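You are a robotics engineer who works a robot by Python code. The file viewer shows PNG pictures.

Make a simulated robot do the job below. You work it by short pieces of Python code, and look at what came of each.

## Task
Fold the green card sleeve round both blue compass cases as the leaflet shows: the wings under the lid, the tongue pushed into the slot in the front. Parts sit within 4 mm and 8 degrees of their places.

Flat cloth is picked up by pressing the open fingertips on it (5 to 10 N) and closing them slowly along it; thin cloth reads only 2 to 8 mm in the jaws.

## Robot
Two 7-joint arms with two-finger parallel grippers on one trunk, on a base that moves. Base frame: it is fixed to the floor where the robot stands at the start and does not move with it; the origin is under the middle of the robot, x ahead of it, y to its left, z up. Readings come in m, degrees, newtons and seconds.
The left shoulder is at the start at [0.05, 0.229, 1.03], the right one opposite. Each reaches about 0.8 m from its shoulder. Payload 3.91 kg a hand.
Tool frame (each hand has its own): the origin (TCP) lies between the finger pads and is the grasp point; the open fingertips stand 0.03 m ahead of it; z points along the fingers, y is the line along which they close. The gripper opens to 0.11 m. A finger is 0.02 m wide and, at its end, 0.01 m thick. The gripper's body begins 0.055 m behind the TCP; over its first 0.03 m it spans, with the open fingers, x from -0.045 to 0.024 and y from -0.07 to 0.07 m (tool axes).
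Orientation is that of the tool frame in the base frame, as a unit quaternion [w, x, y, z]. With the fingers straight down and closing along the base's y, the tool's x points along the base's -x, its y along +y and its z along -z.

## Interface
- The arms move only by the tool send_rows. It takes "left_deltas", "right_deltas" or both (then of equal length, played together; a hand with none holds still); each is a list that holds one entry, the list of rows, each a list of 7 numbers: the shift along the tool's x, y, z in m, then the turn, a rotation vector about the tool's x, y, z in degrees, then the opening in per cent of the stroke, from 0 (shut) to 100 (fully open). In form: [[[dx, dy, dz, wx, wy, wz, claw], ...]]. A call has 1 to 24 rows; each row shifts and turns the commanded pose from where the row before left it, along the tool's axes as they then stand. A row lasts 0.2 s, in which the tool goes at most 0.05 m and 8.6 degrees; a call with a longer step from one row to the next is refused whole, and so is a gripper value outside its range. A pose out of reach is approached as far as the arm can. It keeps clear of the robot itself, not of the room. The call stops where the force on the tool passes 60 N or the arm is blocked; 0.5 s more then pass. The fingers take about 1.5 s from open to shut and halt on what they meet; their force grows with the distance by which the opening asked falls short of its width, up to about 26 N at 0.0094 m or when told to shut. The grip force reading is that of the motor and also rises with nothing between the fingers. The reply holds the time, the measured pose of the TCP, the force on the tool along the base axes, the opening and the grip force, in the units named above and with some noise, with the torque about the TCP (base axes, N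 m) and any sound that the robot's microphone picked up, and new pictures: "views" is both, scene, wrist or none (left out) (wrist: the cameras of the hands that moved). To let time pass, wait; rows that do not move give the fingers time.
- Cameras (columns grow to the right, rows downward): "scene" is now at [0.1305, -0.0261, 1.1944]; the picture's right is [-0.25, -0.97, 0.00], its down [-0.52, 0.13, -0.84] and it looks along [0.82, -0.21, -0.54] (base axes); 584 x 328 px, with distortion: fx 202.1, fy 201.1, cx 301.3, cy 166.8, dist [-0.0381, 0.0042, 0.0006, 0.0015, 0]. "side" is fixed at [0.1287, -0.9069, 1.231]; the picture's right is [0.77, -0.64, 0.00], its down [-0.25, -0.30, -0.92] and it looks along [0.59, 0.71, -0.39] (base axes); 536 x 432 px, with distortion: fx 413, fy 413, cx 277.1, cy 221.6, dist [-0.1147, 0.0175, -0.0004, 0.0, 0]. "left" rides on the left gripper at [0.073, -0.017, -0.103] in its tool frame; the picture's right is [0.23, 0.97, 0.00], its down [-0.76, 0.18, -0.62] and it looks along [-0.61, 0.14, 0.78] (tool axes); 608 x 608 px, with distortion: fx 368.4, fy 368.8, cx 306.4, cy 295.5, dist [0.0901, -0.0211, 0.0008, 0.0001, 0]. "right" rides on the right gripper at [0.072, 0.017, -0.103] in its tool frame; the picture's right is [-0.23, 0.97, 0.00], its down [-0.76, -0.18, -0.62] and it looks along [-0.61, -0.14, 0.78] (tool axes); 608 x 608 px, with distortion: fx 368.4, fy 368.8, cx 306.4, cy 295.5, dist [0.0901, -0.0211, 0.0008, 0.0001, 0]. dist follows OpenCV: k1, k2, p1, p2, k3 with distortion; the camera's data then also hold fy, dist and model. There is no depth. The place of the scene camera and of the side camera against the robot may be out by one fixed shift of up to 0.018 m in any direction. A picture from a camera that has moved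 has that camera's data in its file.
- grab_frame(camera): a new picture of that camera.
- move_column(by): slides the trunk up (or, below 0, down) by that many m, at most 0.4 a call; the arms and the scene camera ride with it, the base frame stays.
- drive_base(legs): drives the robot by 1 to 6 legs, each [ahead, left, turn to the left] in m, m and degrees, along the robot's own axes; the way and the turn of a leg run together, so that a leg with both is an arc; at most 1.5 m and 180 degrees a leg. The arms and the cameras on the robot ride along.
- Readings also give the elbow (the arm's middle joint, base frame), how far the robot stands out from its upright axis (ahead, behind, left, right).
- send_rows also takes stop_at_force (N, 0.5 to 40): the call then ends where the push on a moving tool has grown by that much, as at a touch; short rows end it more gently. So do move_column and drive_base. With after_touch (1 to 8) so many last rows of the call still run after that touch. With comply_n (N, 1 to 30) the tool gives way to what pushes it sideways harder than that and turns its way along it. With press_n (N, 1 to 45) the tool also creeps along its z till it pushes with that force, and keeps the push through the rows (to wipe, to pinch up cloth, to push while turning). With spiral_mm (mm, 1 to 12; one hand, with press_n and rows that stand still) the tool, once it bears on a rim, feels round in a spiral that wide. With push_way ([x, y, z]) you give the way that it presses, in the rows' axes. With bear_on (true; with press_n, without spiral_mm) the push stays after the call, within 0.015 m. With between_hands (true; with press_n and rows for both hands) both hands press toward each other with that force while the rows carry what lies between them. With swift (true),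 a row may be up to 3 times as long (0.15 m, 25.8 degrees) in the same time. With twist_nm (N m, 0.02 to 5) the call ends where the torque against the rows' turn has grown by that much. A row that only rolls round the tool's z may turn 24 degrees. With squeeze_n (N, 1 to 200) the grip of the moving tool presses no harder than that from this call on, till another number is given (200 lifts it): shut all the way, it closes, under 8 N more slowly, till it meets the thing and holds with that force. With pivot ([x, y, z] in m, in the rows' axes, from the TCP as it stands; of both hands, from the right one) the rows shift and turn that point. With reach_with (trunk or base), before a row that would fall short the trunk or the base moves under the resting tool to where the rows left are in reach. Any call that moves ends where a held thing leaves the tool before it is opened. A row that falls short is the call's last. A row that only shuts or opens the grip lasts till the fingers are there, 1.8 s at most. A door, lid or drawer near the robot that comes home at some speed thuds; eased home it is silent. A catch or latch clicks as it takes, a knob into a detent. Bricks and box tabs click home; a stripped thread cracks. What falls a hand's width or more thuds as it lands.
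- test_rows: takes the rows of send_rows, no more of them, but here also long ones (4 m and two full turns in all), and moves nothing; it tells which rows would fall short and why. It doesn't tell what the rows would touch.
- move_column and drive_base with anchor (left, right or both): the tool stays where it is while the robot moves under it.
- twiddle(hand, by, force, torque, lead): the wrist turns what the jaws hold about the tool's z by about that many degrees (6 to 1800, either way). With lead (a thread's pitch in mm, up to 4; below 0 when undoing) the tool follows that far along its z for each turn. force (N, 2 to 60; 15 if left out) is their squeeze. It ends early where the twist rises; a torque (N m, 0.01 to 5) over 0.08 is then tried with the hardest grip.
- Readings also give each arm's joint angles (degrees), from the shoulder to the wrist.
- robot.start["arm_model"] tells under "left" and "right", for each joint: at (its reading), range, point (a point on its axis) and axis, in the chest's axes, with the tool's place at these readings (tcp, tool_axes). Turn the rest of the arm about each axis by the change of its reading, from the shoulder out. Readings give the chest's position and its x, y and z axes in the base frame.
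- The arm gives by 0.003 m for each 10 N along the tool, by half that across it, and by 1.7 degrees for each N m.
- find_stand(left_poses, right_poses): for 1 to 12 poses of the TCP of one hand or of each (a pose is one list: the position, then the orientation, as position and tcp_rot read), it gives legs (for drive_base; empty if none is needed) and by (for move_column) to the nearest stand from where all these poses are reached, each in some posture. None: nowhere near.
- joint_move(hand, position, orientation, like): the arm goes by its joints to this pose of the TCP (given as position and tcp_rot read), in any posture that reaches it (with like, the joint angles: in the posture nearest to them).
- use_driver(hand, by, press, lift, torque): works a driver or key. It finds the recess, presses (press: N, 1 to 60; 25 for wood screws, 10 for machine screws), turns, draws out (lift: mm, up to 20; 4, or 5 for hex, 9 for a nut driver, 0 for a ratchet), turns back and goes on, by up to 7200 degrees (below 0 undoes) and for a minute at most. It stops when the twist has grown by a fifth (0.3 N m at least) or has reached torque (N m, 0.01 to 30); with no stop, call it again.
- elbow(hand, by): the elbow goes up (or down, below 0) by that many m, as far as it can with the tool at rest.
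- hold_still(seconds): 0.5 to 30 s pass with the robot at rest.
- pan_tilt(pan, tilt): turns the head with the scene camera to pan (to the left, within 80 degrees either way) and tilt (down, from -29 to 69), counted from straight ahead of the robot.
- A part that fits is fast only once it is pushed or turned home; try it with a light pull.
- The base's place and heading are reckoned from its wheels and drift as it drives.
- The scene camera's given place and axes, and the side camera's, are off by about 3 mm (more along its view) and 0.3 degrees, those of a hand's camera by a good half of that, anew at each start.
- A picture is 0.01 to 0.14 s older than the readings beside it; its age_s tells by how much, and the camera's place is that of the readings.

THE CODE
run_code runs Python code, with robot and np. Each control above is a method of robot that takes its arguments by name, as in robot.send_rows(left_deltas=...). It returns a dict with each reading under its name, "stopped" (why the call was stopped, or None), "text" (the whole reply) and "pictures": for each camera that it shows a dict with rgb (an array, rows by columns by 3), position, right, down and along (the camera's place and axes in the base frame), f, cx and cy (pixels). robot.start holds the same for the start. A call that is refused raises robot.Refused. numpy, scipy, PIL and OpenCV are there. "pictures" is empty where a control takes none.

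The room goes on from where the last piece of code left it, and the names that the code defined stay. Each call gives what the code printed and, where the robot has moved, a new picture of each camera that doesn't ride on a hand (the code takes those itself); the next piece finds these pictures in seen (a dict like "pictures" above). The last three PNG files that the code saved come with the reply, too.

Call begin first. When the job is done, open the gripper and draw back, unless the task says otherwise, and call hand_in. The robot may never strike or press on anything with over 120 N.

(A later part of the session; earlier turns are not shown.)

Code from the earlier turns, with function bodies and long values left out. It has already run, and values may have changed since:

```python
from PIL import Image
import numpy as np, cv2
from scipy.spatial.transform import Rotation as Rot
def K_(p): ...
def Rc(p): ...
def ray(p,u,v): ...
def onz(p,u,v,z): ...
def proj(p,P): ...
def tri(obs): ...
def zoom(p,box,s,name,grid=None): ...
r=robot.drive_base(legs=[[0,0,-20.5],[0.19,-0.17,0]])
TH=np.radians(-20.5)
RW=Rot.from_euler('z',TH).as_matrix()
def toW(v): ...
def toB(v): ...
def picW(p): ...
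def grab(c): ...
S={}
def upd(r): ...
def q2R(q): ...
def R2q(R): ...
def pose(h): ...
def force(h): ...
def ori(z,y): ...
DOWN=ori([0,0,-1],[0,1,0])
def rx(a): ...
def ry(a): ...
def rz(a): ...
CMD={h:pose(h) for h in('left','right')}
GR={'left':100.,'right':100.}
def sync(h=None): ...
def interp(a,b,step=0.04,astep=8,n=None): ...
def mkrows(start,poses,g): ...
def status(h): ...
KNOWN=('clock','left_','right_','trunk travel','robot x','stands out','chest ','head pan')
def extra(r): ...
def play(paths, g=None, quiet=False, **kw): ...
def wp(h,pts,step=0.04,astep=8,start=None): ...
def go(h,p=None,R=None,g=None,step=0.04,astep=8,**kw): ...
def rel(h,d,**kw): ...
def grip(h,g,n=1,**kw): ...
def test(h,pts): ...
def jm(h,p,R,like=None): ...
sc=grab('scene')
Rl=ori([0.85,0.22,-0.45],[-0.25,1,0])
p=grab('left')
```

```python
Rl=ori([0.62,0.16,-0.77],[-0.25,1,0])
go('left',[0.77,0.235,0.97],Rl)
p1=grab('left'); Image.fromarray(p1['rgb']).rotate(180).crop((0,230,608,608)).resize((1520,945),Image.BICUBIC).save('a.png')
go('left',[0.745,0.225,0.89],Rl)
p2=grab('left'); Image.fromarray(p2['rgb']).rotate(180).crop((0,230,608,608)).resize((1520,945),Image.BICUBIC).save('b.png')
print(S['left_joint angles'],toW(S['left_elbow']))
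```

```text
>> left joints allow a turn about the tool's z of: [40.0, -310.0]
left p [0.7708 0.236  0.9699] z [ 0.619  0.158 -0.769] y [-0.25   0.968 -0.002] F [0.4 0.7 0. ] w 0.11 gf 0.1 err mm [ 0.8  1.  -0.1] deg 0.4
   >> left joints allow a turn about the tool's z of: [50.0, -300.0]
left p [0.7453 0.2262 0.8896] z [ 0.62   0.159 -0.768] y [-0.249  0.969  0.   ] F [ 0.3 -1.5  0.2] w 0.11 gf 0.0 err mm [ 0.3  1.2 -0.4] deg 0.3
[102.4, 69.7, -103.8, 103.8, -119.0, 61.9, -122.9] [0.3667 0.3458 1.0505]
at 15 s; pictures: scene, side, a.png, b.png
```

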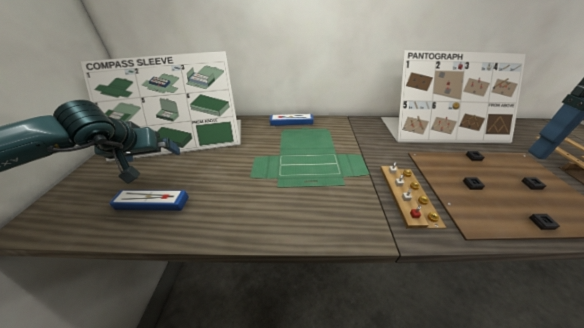

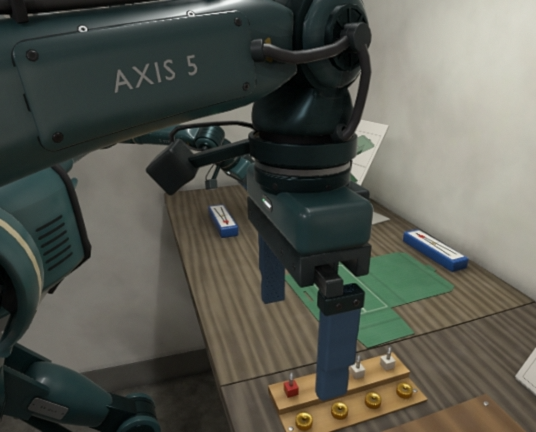

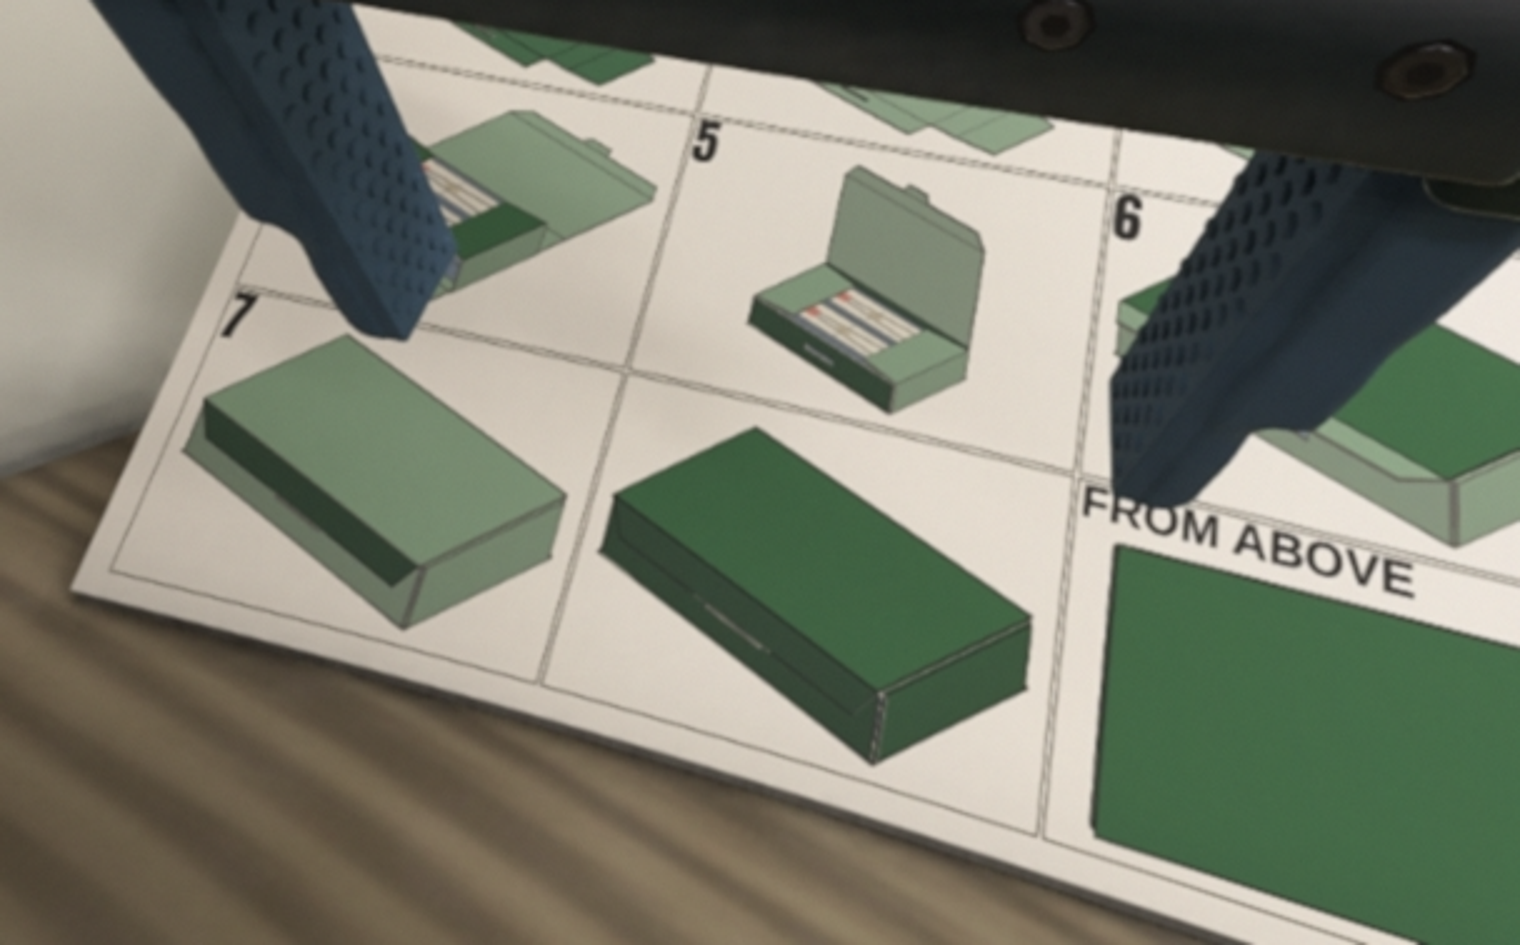

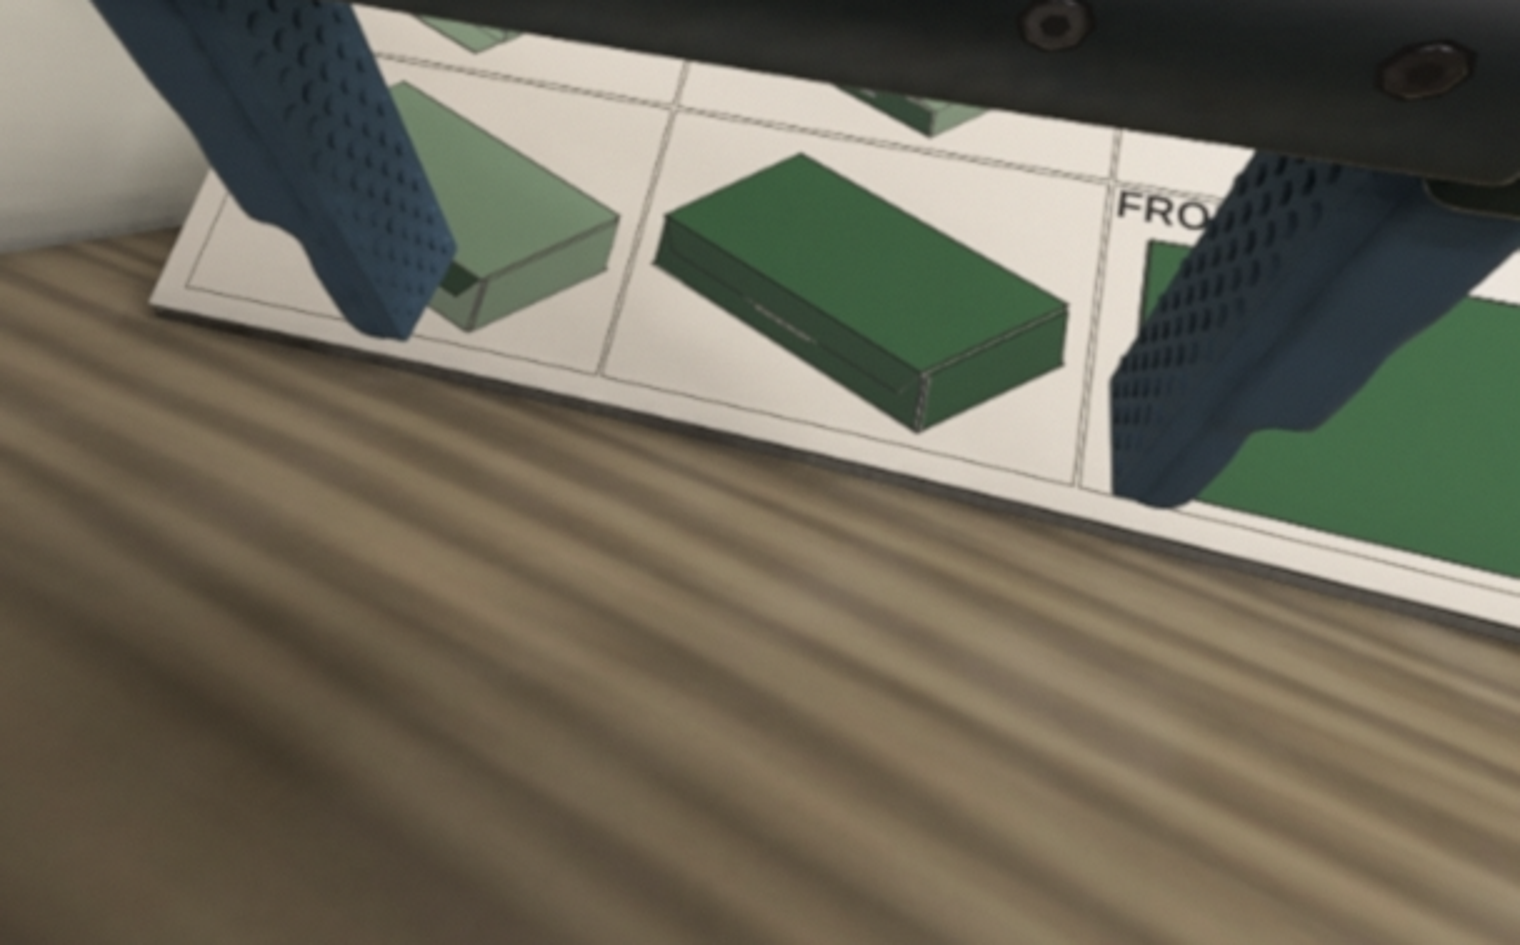

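```python
def inv(x,y): return (607-(x/2.5-0.3), 607-(230+y/2.5-0.3))
for a,b in [((1078,475),(1112,182)),((625,372),(675,108)),((875,763),(917,432)),((72,592),(150,302))]:
    print(tri([(p1,*inv(*a)),(p2,*inv(*b))]))
go('left',[0.79,0.16,1.03],Rl)
p3=grab('left'); Image.fromarray(p3['rgb']).rotate(180).crop((0,230,608,608)).resize((1520,945),Image.BICUBIC).save('a.png')
go('left',[0.82,0.23,1.08],Rl)
p4=grab('left'); Image.fromarray(p4['rgb']).rotate(180).crop((0,230,608,608)).resize((1520,945),Image.BICUBIC).save('b.png')
```

```text
(array([0.9242, 0.19  , 0.885 ]), [0.0003, 0.0003])
(array([0.8931, 0.3221, 0.885 ]), [0.0003, 0.0003])
(array([0.8744, 0.2225, 0.8124]), [0.0003, 0.0003])
(array([0.8139, 0.4496, 0.8043]), [0.0001, 0.0001])
   >> left joints allow a turn about the tool's z of: [40.0, -300.0]
left p [0.7908 0.1605 1.0297] z [ 0.62   0.158 -0.768] y [-0.25   0.968 -0.002] F [0.1 0.7 0. ] w 0.11 gf 0.1 err mm [ 0.8  0.5 -0.3] deg 0.4
   >> left joints allow a turn about the tool's z of: [20.0, -320.0]
left p [0.8189 0.2308 1.0811] z [ 0.619  0.157 -0.769] y [-0.248  0.969 -0.002] F [ 0.5 -0.8  0.2] w 0.11 gf 0.0 err mm [-1.1  0.8  1.1] deg 0.4
at 18 s; pictures: scene, side, a.png, b.png
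```

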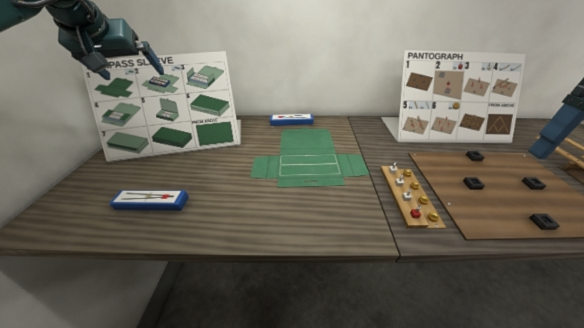

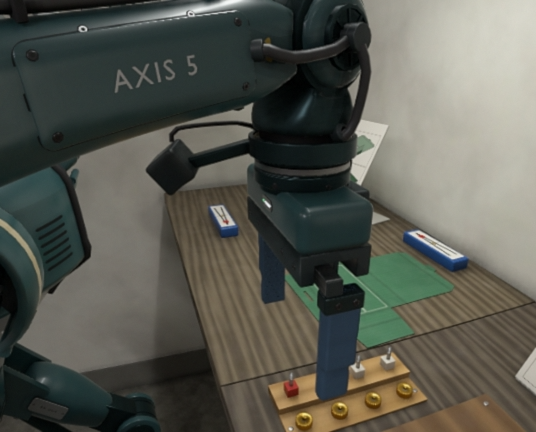

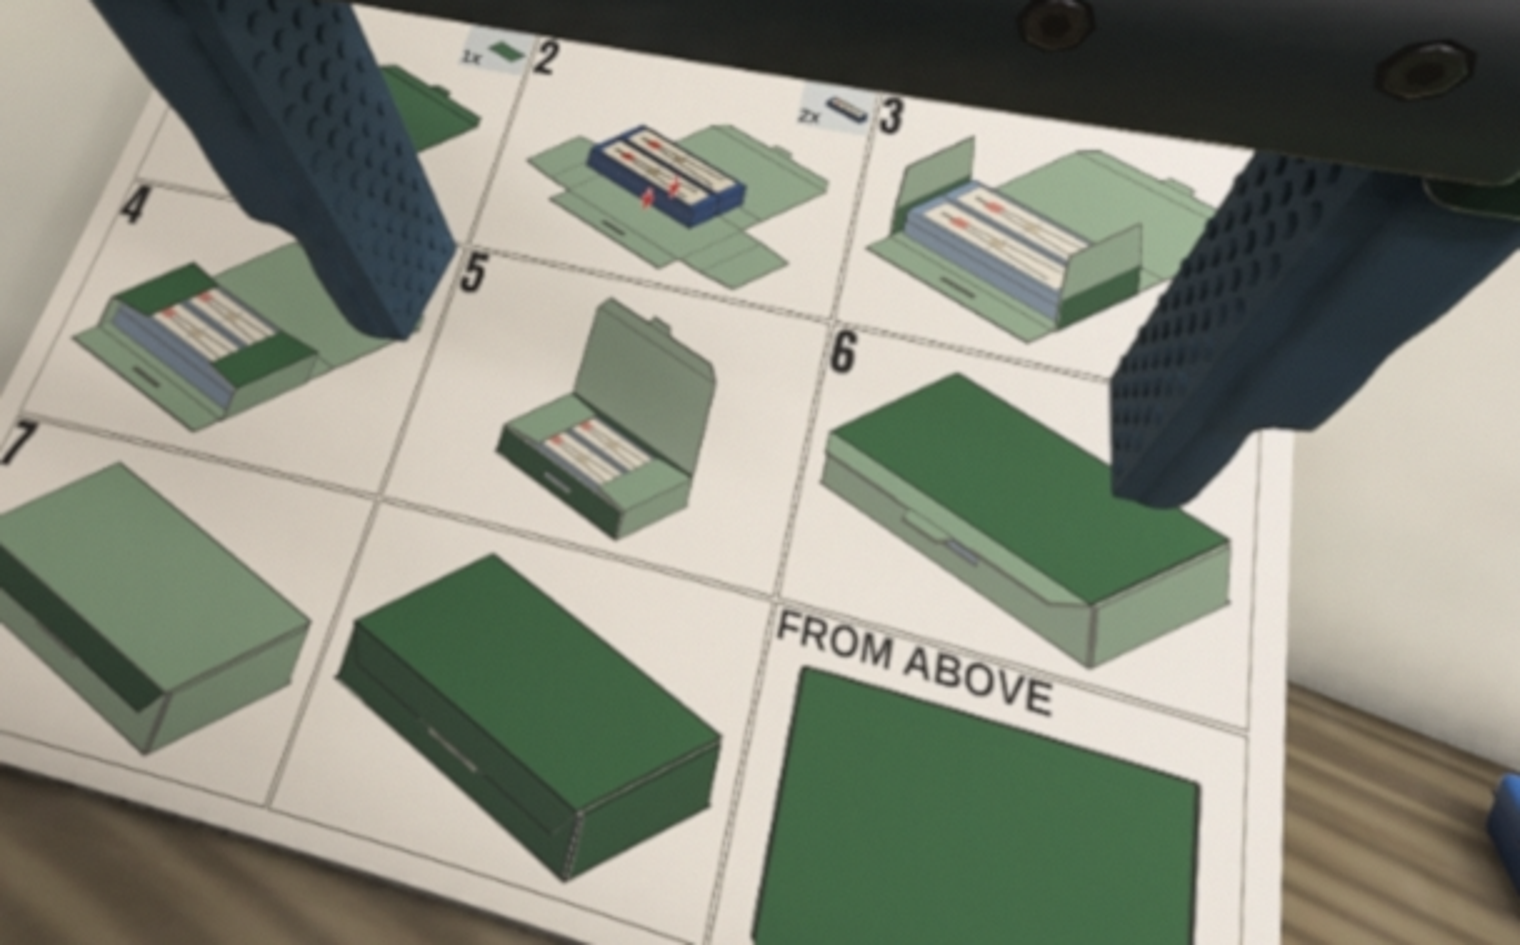

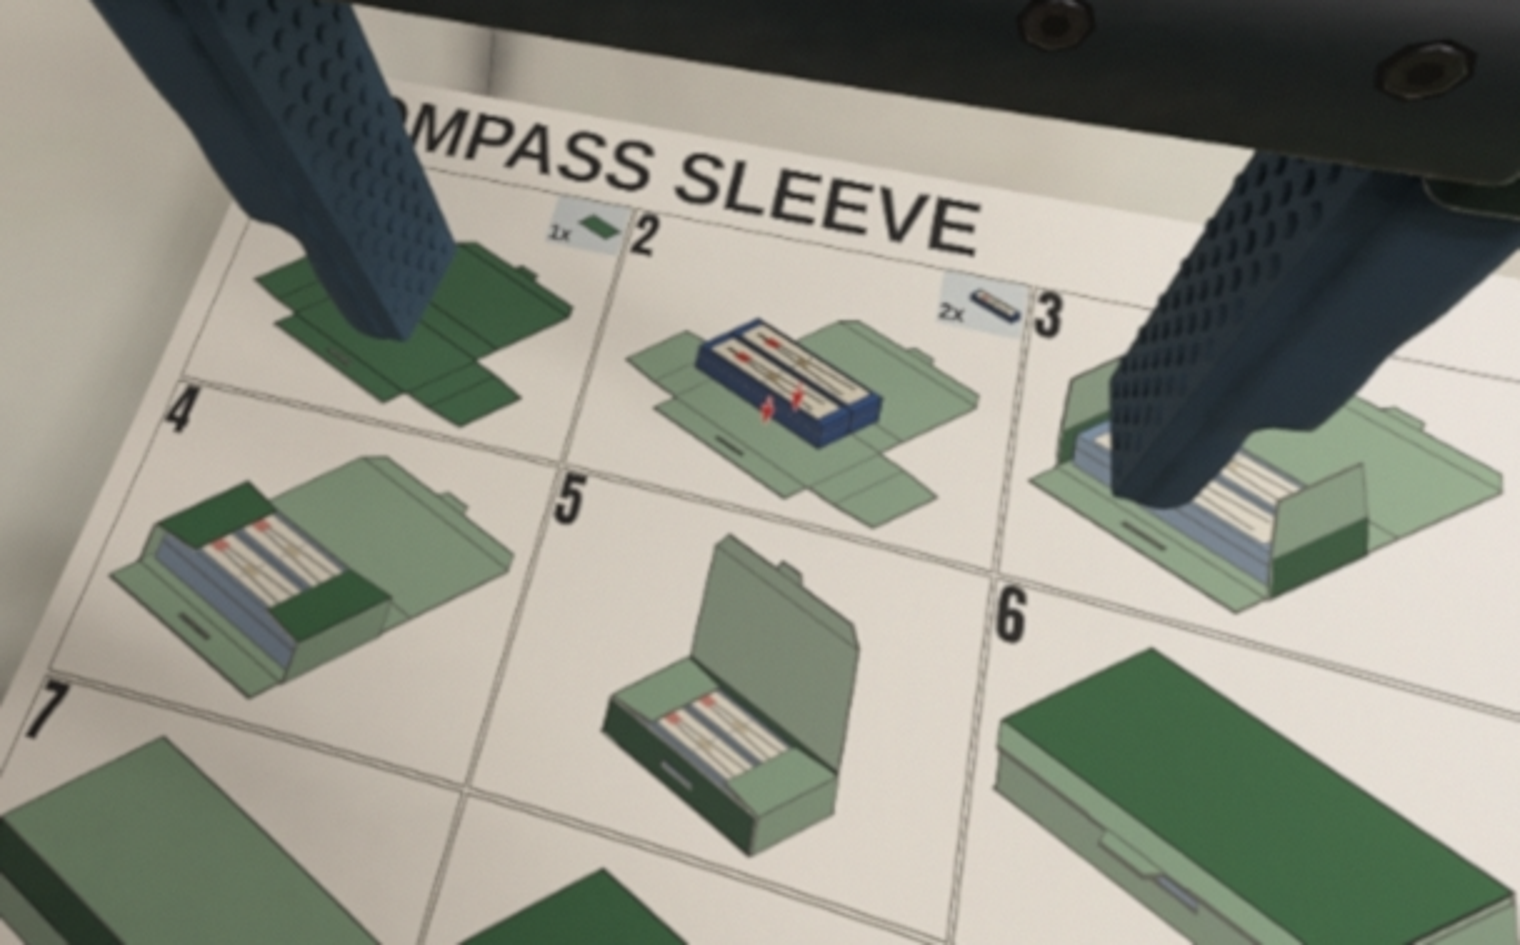

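```python
from PIL import ImageDraw
def ortho(p,X0,X1,Y0,Y1,z,res=0.0004,name=None,grid=0.02,marks=None):
    # picture: up = +X, left = +Y
    xs=np.arange(X1,X0,-res);ys=np.arange(Y1,Y0,-res)
    XX,YY=np.meshgrid(xs,ys,indexing='ij')
    P=np.stack([XX,YY,np.full_like(XX,z)],-1).reshape(-1,3)
    c=(P-p['position'])@Rc(p); x=c[:,0]/c[:,2];y=c[:,1]/c[:,2];r2=x*x+y*y
    k1,k2,p1_,p2_,k3=p['dist'];f=1+k1*r2+k2*r2*r2
    u=(x*f+2*p1_*x*y+p2_*(r2+2*x*x))*p['f']+p['cx'];v=(y*f+p1_*(r2+2*y*y)+2*p2_*x*y)*p['fy']+p['cy']
    bad=(c[:,2]<=0)|(r2>3.5);u[bad]=-10;v[bad]=-10
    im=cv2.remap(p['rgb'],u.reshape(XX.shape).astype('f4'),v.reshape(XX.shape).astype('f4'),cv2.INTER_CUBIC)
    if name:
        I=Image.fromarray(im);d=ImageDraw.Draw(I)
        for X in np.arange(np.ceil(X0/grid)*grid,X1,grid):
            t=(X1-X)/res;d.line([0,t,10,t],fill='yellow');d.text((12,t-5),f'{X:.3f}',fill='yellow')
            for Y in np.arange(np.ceil(Y0/grid)*grid,Y1,grid):
                s_=(Y1-Y)/res;d.point([(s_,t),(s_+1,t),(s_,t+1),(s_-1,t),(s_,t-1)],fill='yellow')
        for Y in np.arange(np.ceil(Y0/grid)*grid,Y1,grid):
            t=(Y1-Y)/res;d.line([t,0,t,10],fill='yellow');d.text((t-14,12),f'{Y:.3f}',fill='yellow')
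        for m in marks or []:
            d.line([((Y1-q[1])/res,(X1-q[0])/res) for q in m],fill='red')
        I.save(name)
    return im
def show(p,name,rot=True,s=2,box=(0,0,608,400)):
    im=Image.fromarray(p['rgb']).crop(box)
    im=im.resize((int(im.width*s),int(im.height*s)),Image.BICUBIC)
    im.save(name)
go('left',[0.70,0.05,1.05],DOWN)
go('left',[0.70,-0.16,1.02],DOWN)
p5=grab('left');show(p5,'a.png')
ortho(p5,0.68,1.10,-0.40,0.02,0.79,name='b.png')
print(S['left_joint angles'])
```

```text
>> left joints allow a turn about the tool's z of: [30.0, -320.0]
left p [0.699  0.0517 1.0494] z [ 0.001  0.006 -1.   ] y [-0.008  1.     0.006] F [ 0.2  0.1 -0.3] w 0.11 gf 0.1 err mm [-1.   1.7 -0.6] deg 0.6
   >> left joints allow a turn about the tool's z of: [50.0, -310.0]
left p [ 0.6998 -0.159   1.0218] z [-0.001  0.004 -1.   ] y [-0.008  1.     0.004] F [ 0.2  0.4 -0.2] w 0.11 gf 0.1 err mm [-0.2  1.   1.8] deg 0.5
[112.4, 7.1, -91.8, 63.8, -70.4, 100.7, -121.4]
at 21 s; pictures: scene, side, a.png, b.png
```

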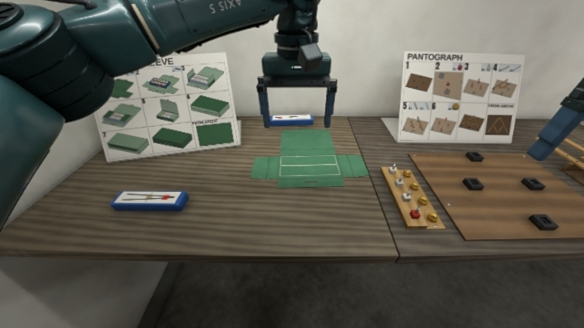

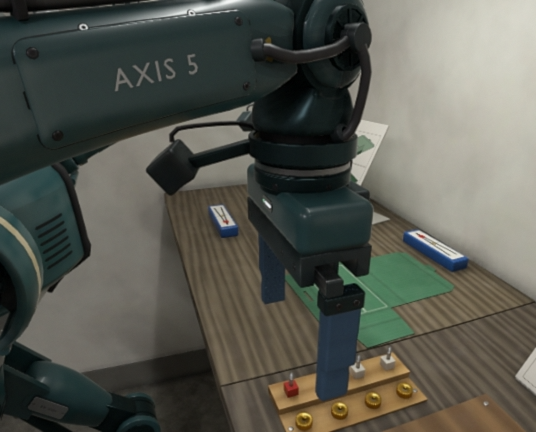

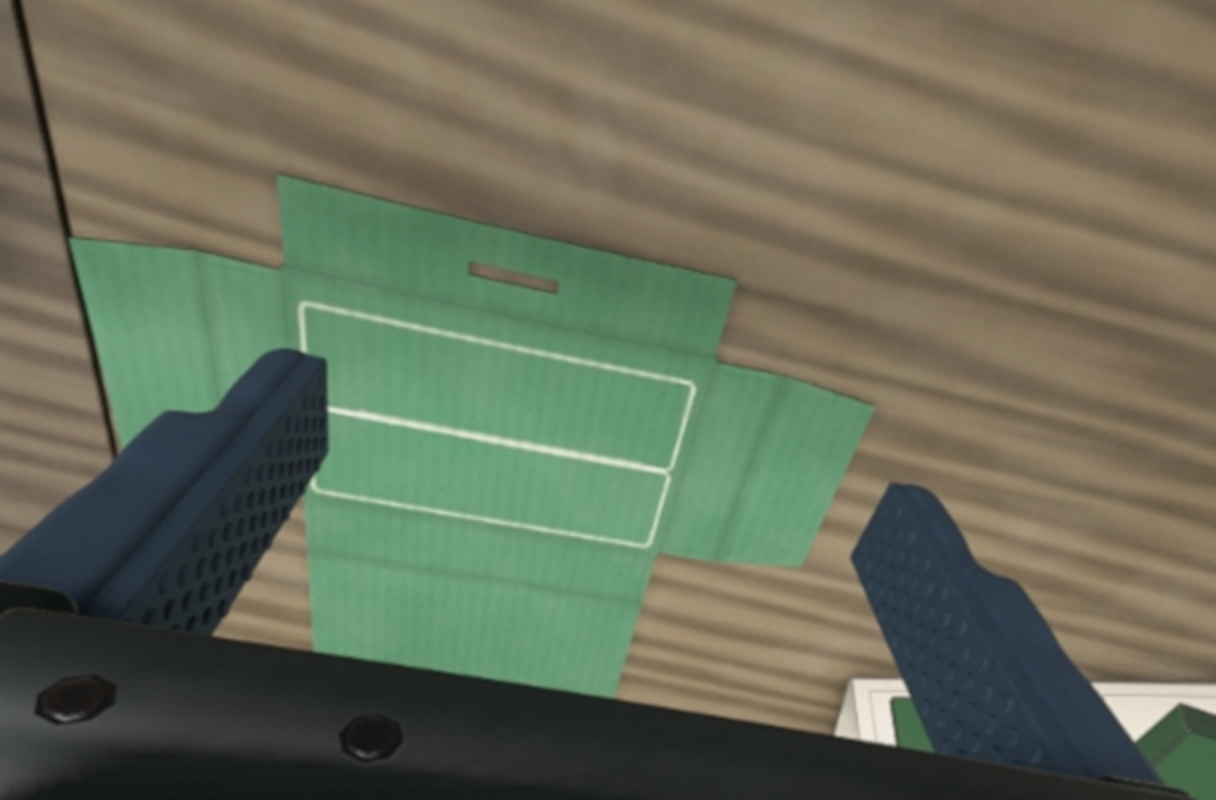

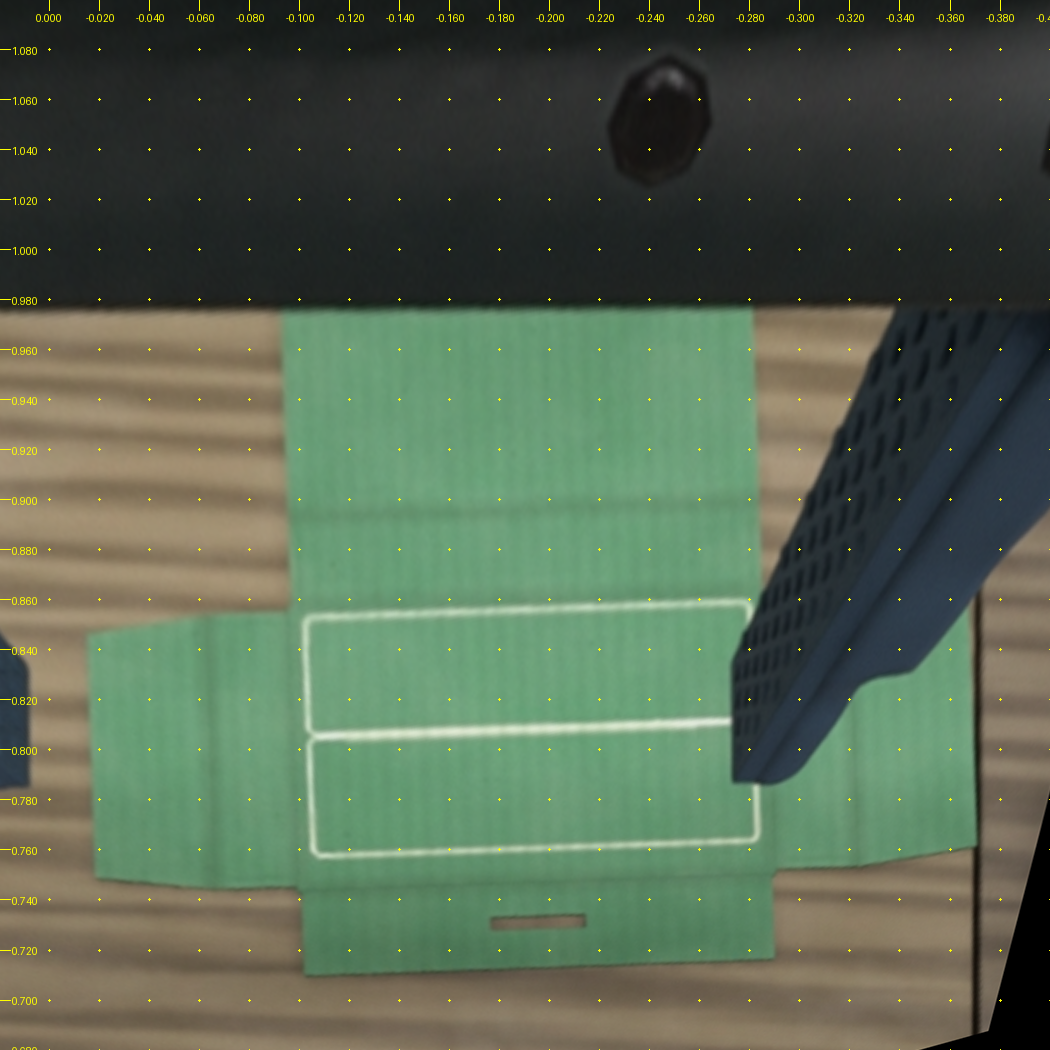

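```python
go('left',[0.64,-0.15,0.90],DOWN)
p6=grab('left');show(p6,'a.png')
go('left',[0.63,-0.10,0.85],DOWN,g=0)
grip('left',0,3)
p7=grab('left');show(p7,'b.png')
r=go('left',[0.63,-0.10,0.81],DOWN,step=0.002,stop_at_force=3)
r=upd(robot.hold_still(seconds=0.5));status('left')
```

```text
>> left joints allow a turn about the tool's z of: [60.0, -310.0]
left p [ 0.6411 -0.1498  0.9   ] z [ 0.006  0.001 -1.   ] y [-0.008  1.     0.001] F [-1.2  0.1  0.4] w 0.11 gf 0.0 err mm [1.1 0.2 0. ] deg 0.6
   >> left joints allow a turn about the tool's z of: [60.0, -300.0]
left p [ 0.6298 -0.0991  0.8513] z [ 0.004 -0.001 -1.   ] y [ 0.002  1.    -0.001] F [-0.4  0.3  0.2] w 0.0143 gf 0.0 err mm [-0.2  0.9  1.3] deg 0.3
   >> left joints allow a turn about the tool's z of: [60.0, -300.0]
left p [ 0.6299 -0.0991  0.8515] z [ 0.006 -0.001 -1.   ] y [ 0.002  1.    -0.001] F [-0.  -0.2 -0.2] w 0.0001 gf 20.3 err mm [-0.1  0.9  1.5] deg 0.4
   >> left joints allow a turn about the tool's z of: [60.0, -280.0] | stopped in row 13 (left hand): the force on the tool changed by as much as was asked; the commanded pose now lies on the row's line, as far along as the tool got
STOPPED stopped in row 13 (left hand): the force on the tool changed by as much as was asked; the commanded pose now lies on the row's line, as far along as the tool got
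left p [ 0.6322 -0.0985  0.8296] z [ 0.004 -0.001 -1.   ] y [ 0.002  1.    -0.001] F [-0.3  0.2  0.8] w 0.0001 gf 20.5 err mm [0. 0. 0.] deg 0.0
left p [ 0.6322 -0.0985  0.8296] z [ 0.004 -0.001 -1.   ] y [ 0.002  1.    -0.001] F [ 0.7 -0.6 -0.2] w 0.0001 gf 20.4 err mm [0. 0. 0.] deg 0.0
at 28 s; pictures: scene, side, a.png, b.png
```

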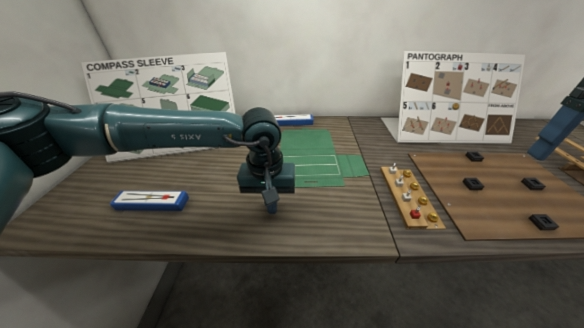

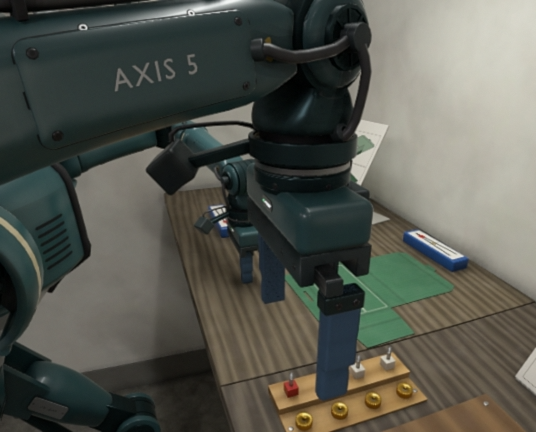

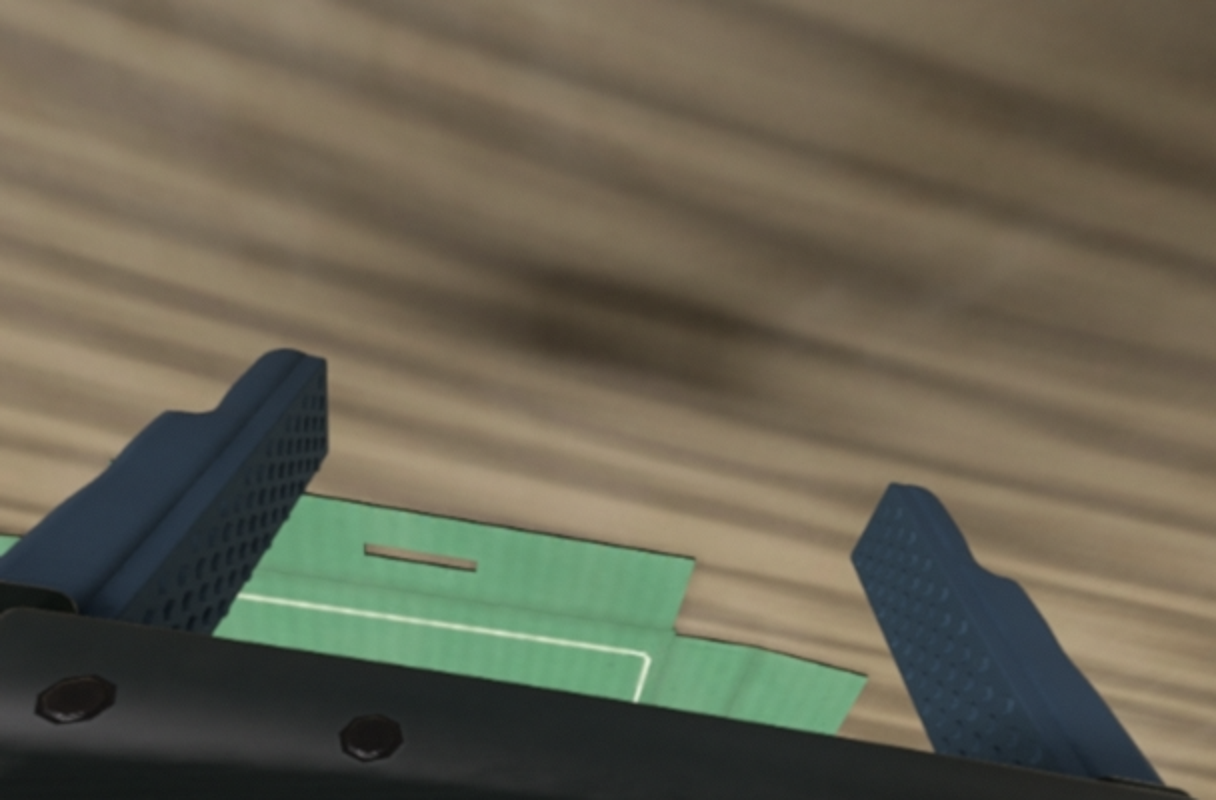

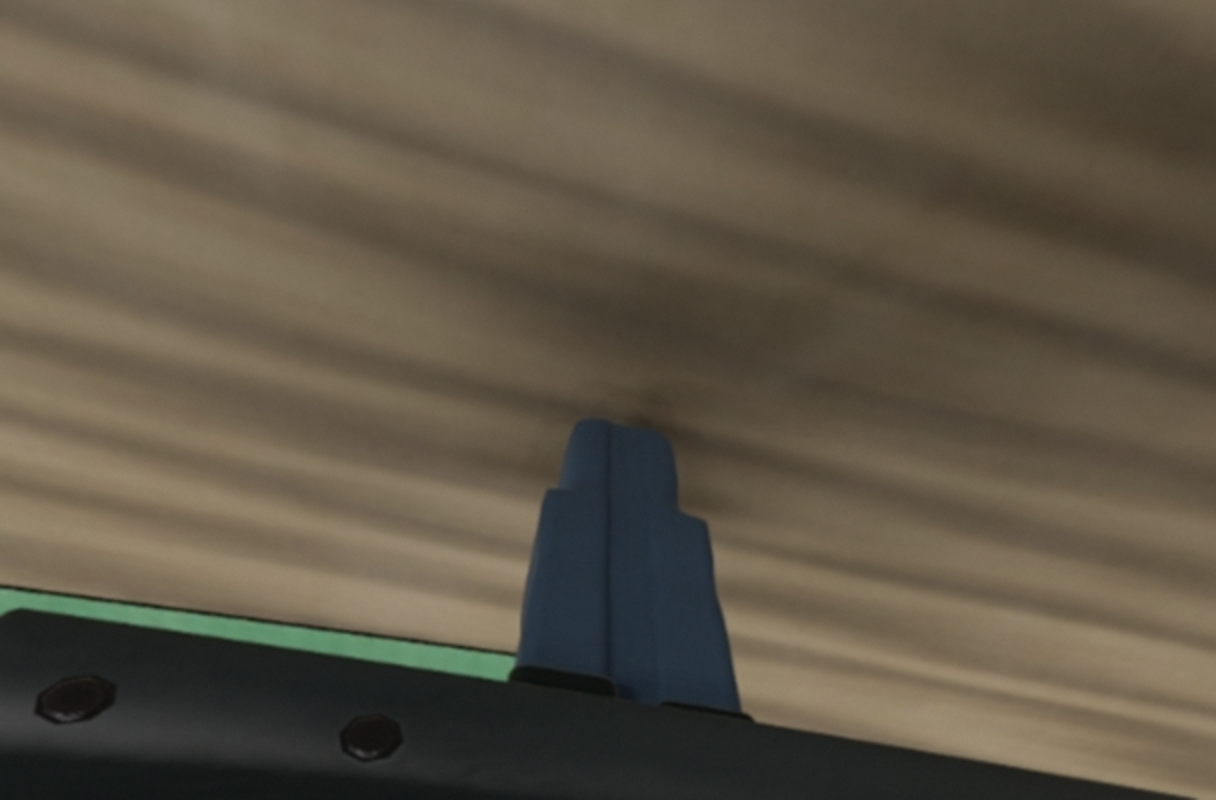

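```python
ZT=0.7996
_play=play
import re
def play(paths,g=None,quiet=False,**kw):
    n=max(len(v) for v in paths.values()); g=g or {}
    paths={h:list(v)+[v[-1]]*(n-len(v)) for h,v in paths.items()}
    for i in range(0,n,24):
        a={}
        for h,v in paths.items():
            gg=g.get(h,GR[h])
            if isinstance(gg,(list,np.ndarray)): gg=(list(gg)+[gg[-1]]*n)[i:min(n,i+24)]
            a[h+'_deltas']=[mkrows(CMD[h],v[i:i+24],gg)]
        st={h:CMD[h] for h in paths}
        r=upd(robot.send_rows(**a,views='none',**kw))
        for h,v in paths.items():
            CMD[h]=v[min(n,i+24)-1]; GR[h]=a[h+'_deltas'][0][-1][6]
        extra(r)
        if r['stopped']:
            for h,v in paths.items():
                if 'on the row' in r['stopped']:
                    pts=[st[h]]+v[i:i+24];pm,Rm=pose(h);best=None
                    for A,B in zip(pts[:-1],pts[1:]):
                        dd=B[0]-A[0];L=dd@dd;t=np.clip((pm-A[0])@dd/L,0,1) if L>1e-12 else 1
                        q=A[0]+t*dd;e=np.linalg.norm(q-pm)
                        if best is None or e<best[0]: best=(e,q,A[1]@Rot.from_rotvec(t*Rot.from_matrix(A[1].T@B[1]).as_rotvec()).as_matrix())
                    CMD[h]=(best[1],best[2])
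                else: sync(h)
            break
    if not quiet:
        for h in paths: status(h)
    return r
def extra(r):
    ls=[l for l in r['text'].split('\n') if not l.startswith(KNOWN) and 'joints allow a turn' not in l]
    if ls: print('   >>',' | '.join(ls))
CMD['left']=(np.array([0.63,-0.10,0.8296]),DOWN)
go('left',[0.63,-0.10,0.95],DOWN,g=100)
R1=ry(-35)@DOWN
print(R1[:,2])
test('left',[([0.86,-0.15,0.94],R1)])
```

```text
left p [ 0.6295 -0.1005  0.9506] z [ 0.001 -0.006 -1.   ] y [ 0.     1.    -0.006] F [ 0.4 -0.8  0. ] w 0.1033 gf 0.9 err mm [-0.5 -0.5  0.6] deg 0.3
[ 0.5736  0.     -0.8192]
every row is in reach
at 29 s; pictures: scene, side
```

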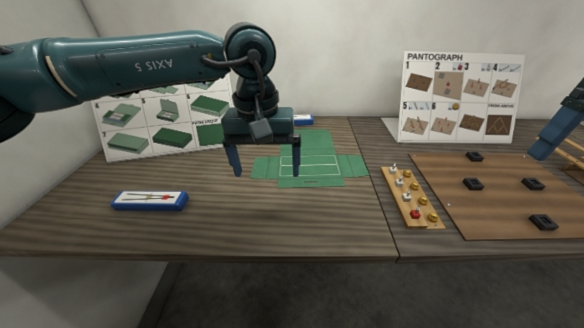

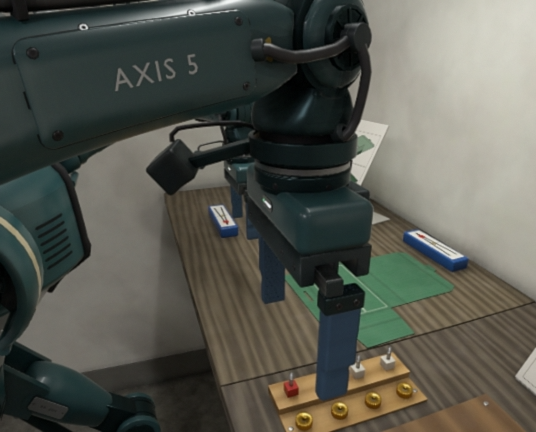

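```python
go('left',[0.86,-0.16,0.93],R1)
p8=grab('left');show(p8,'a.png')
ortho(p8,0.86,1.12,-0.32,-0.02,ZT+0.0015,res=0.0003,name='b.png')
ortho(p5,0.68,0.98,-0.38,0.0,ZT+0.0015,res=0.0003,name='c.png')
print(S['left_joint angles'],toW(S['left_elbow']))
```

```text
left p [ 0.8596 -0.158   0.9314] z [ 0.572  0.004 -0.82 ] y [-0.004  1.     0.001] F [ 0.3  0.1 -0.3] w 0.1096 gf 0.0 err mm [-0.4  2.   1.4] deg 0.3
[102.3, 3.7, -102.0, 56.0, -102.5, 67.0, -122.5] [0.5487 0.0629 1.0937]
at 31 s; pictures: scene, side, a.png, b.png, c.png
```

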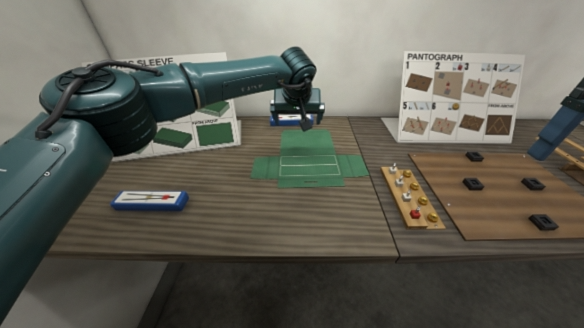

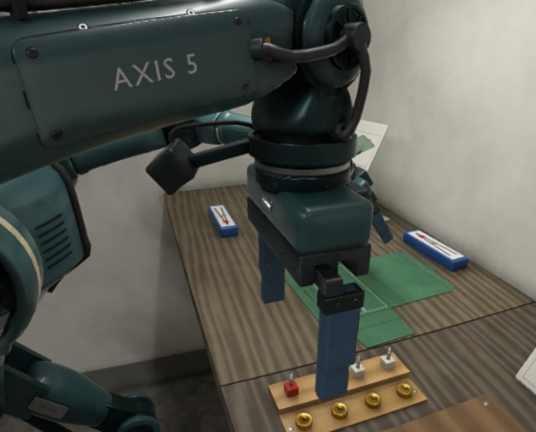

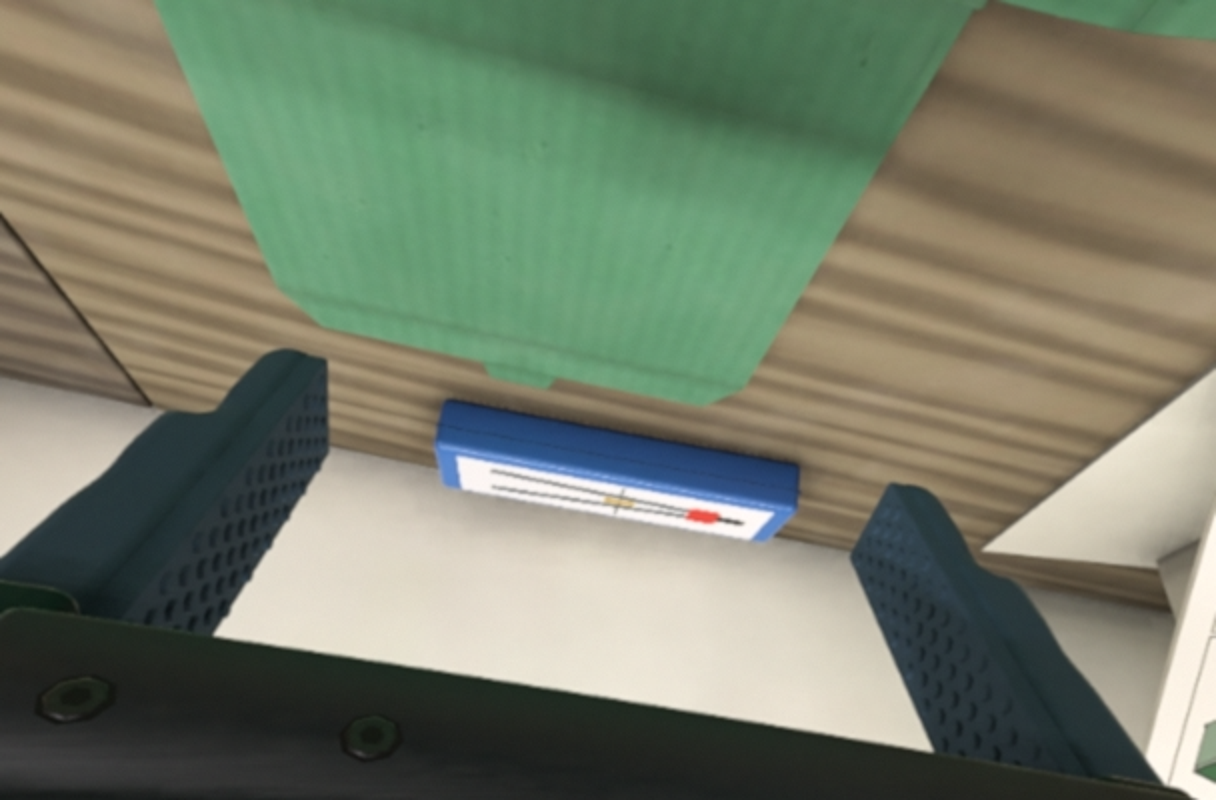

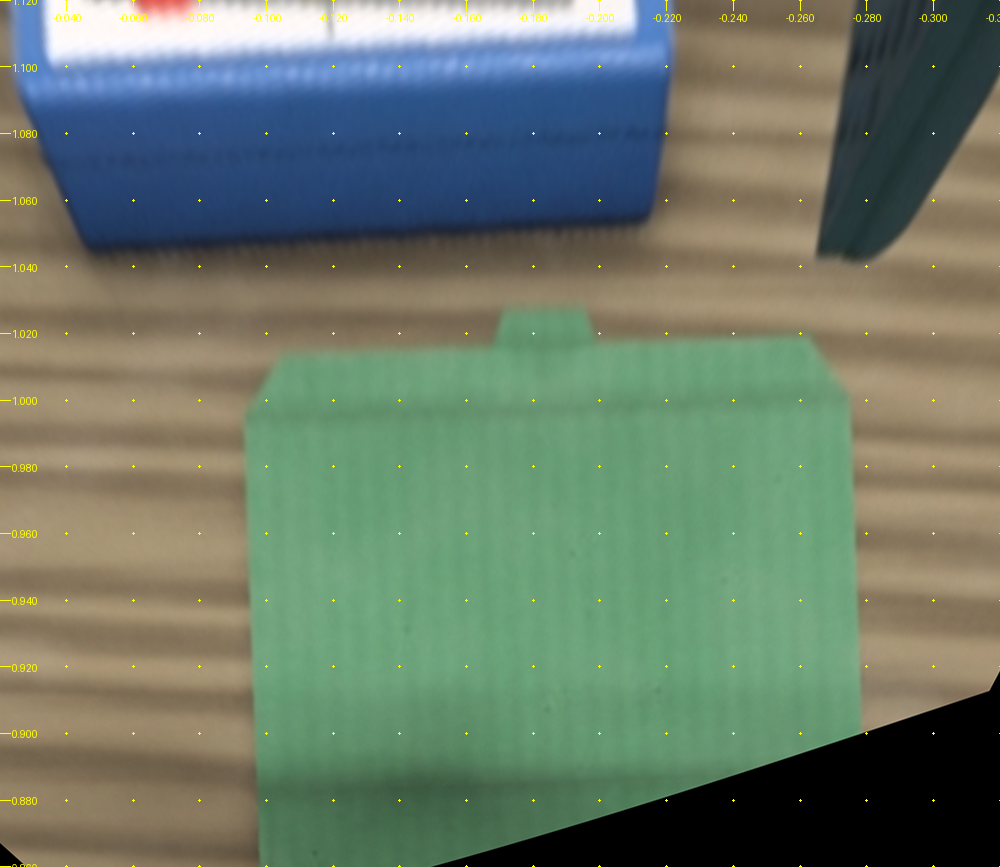

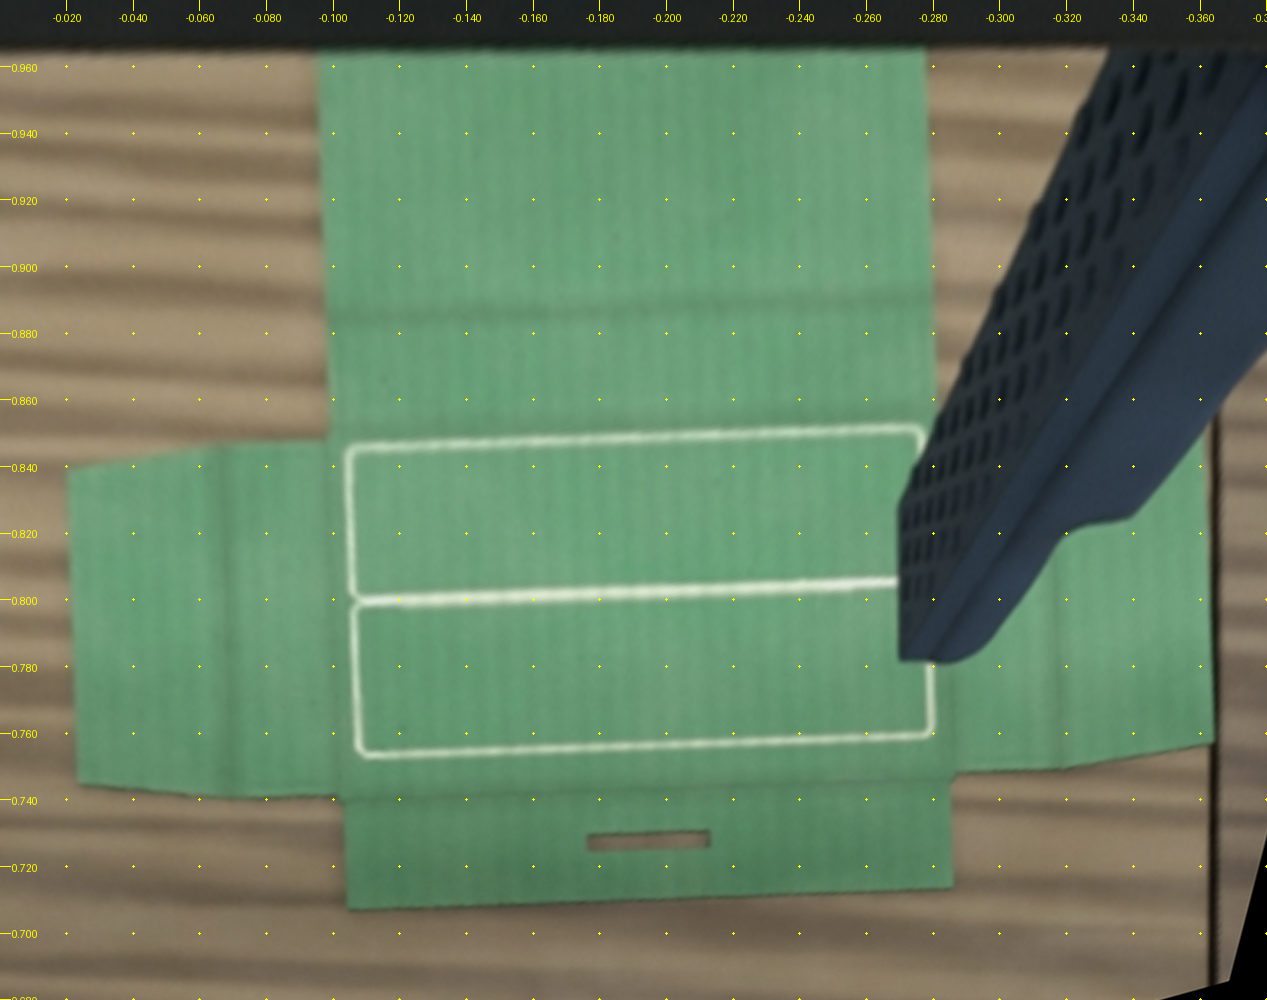

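```python
print(onz(p8,76,203,ZT),onz(p8,420,274,ZT))
go('left',[0.62,0.10,1.0],DOWN)
pc1=grab('left');show(pc1,'a.png')
go('right',[0.58,-0.30,1.0],DOWN)
print(S['right_joint angles'],toW(S['right_elbow']),S['stands out'])
print(S['left_joint angles'],toW(S['left_elbow']))
pr=grab('right');show(pr,'b.png')
ortho(pr,0.66,0.96,-0.38,0.0,ZT+0.0015,res=0.0003,name='c.png')
```

```text
[ 1.1321 -0.3647  0.7996] [1.1359 0.0227 0.7996]
left p [0.6209 0.1011 1.0009] z [ 0.004 -0.001 -1.   ] y [ 0.002  1.    -0.001] F [ 0.9 -1.   0.2] w 0.1096 gf 0.1 err mm [0.9 1.1 0.9] deg 0.3
right p [ 0.5803 -0.2997  1.0015] z [ 0.001 -0.004 -1.   ] y [ 0.002  1.    -0.004] F [-0.  -0.4  0. ] w 0.1101 gf 0.0 err mm [0.3 0.3 1.5] deg 0.3
[-43.2, 145.5, 63.7, 108.8, 126.5, -82.7, 62.8] [ 0.431  -0.5591  1.2191] [0.476, 0.295, 0.539, 0.458]
[118.5, 55.6, -97.2, 102.7, -70.7, 102.5, -131.9] [0.4135 0.3019 1.1178]
at 35 s; pictures: scene, side, a.png, b.png, c.png
```

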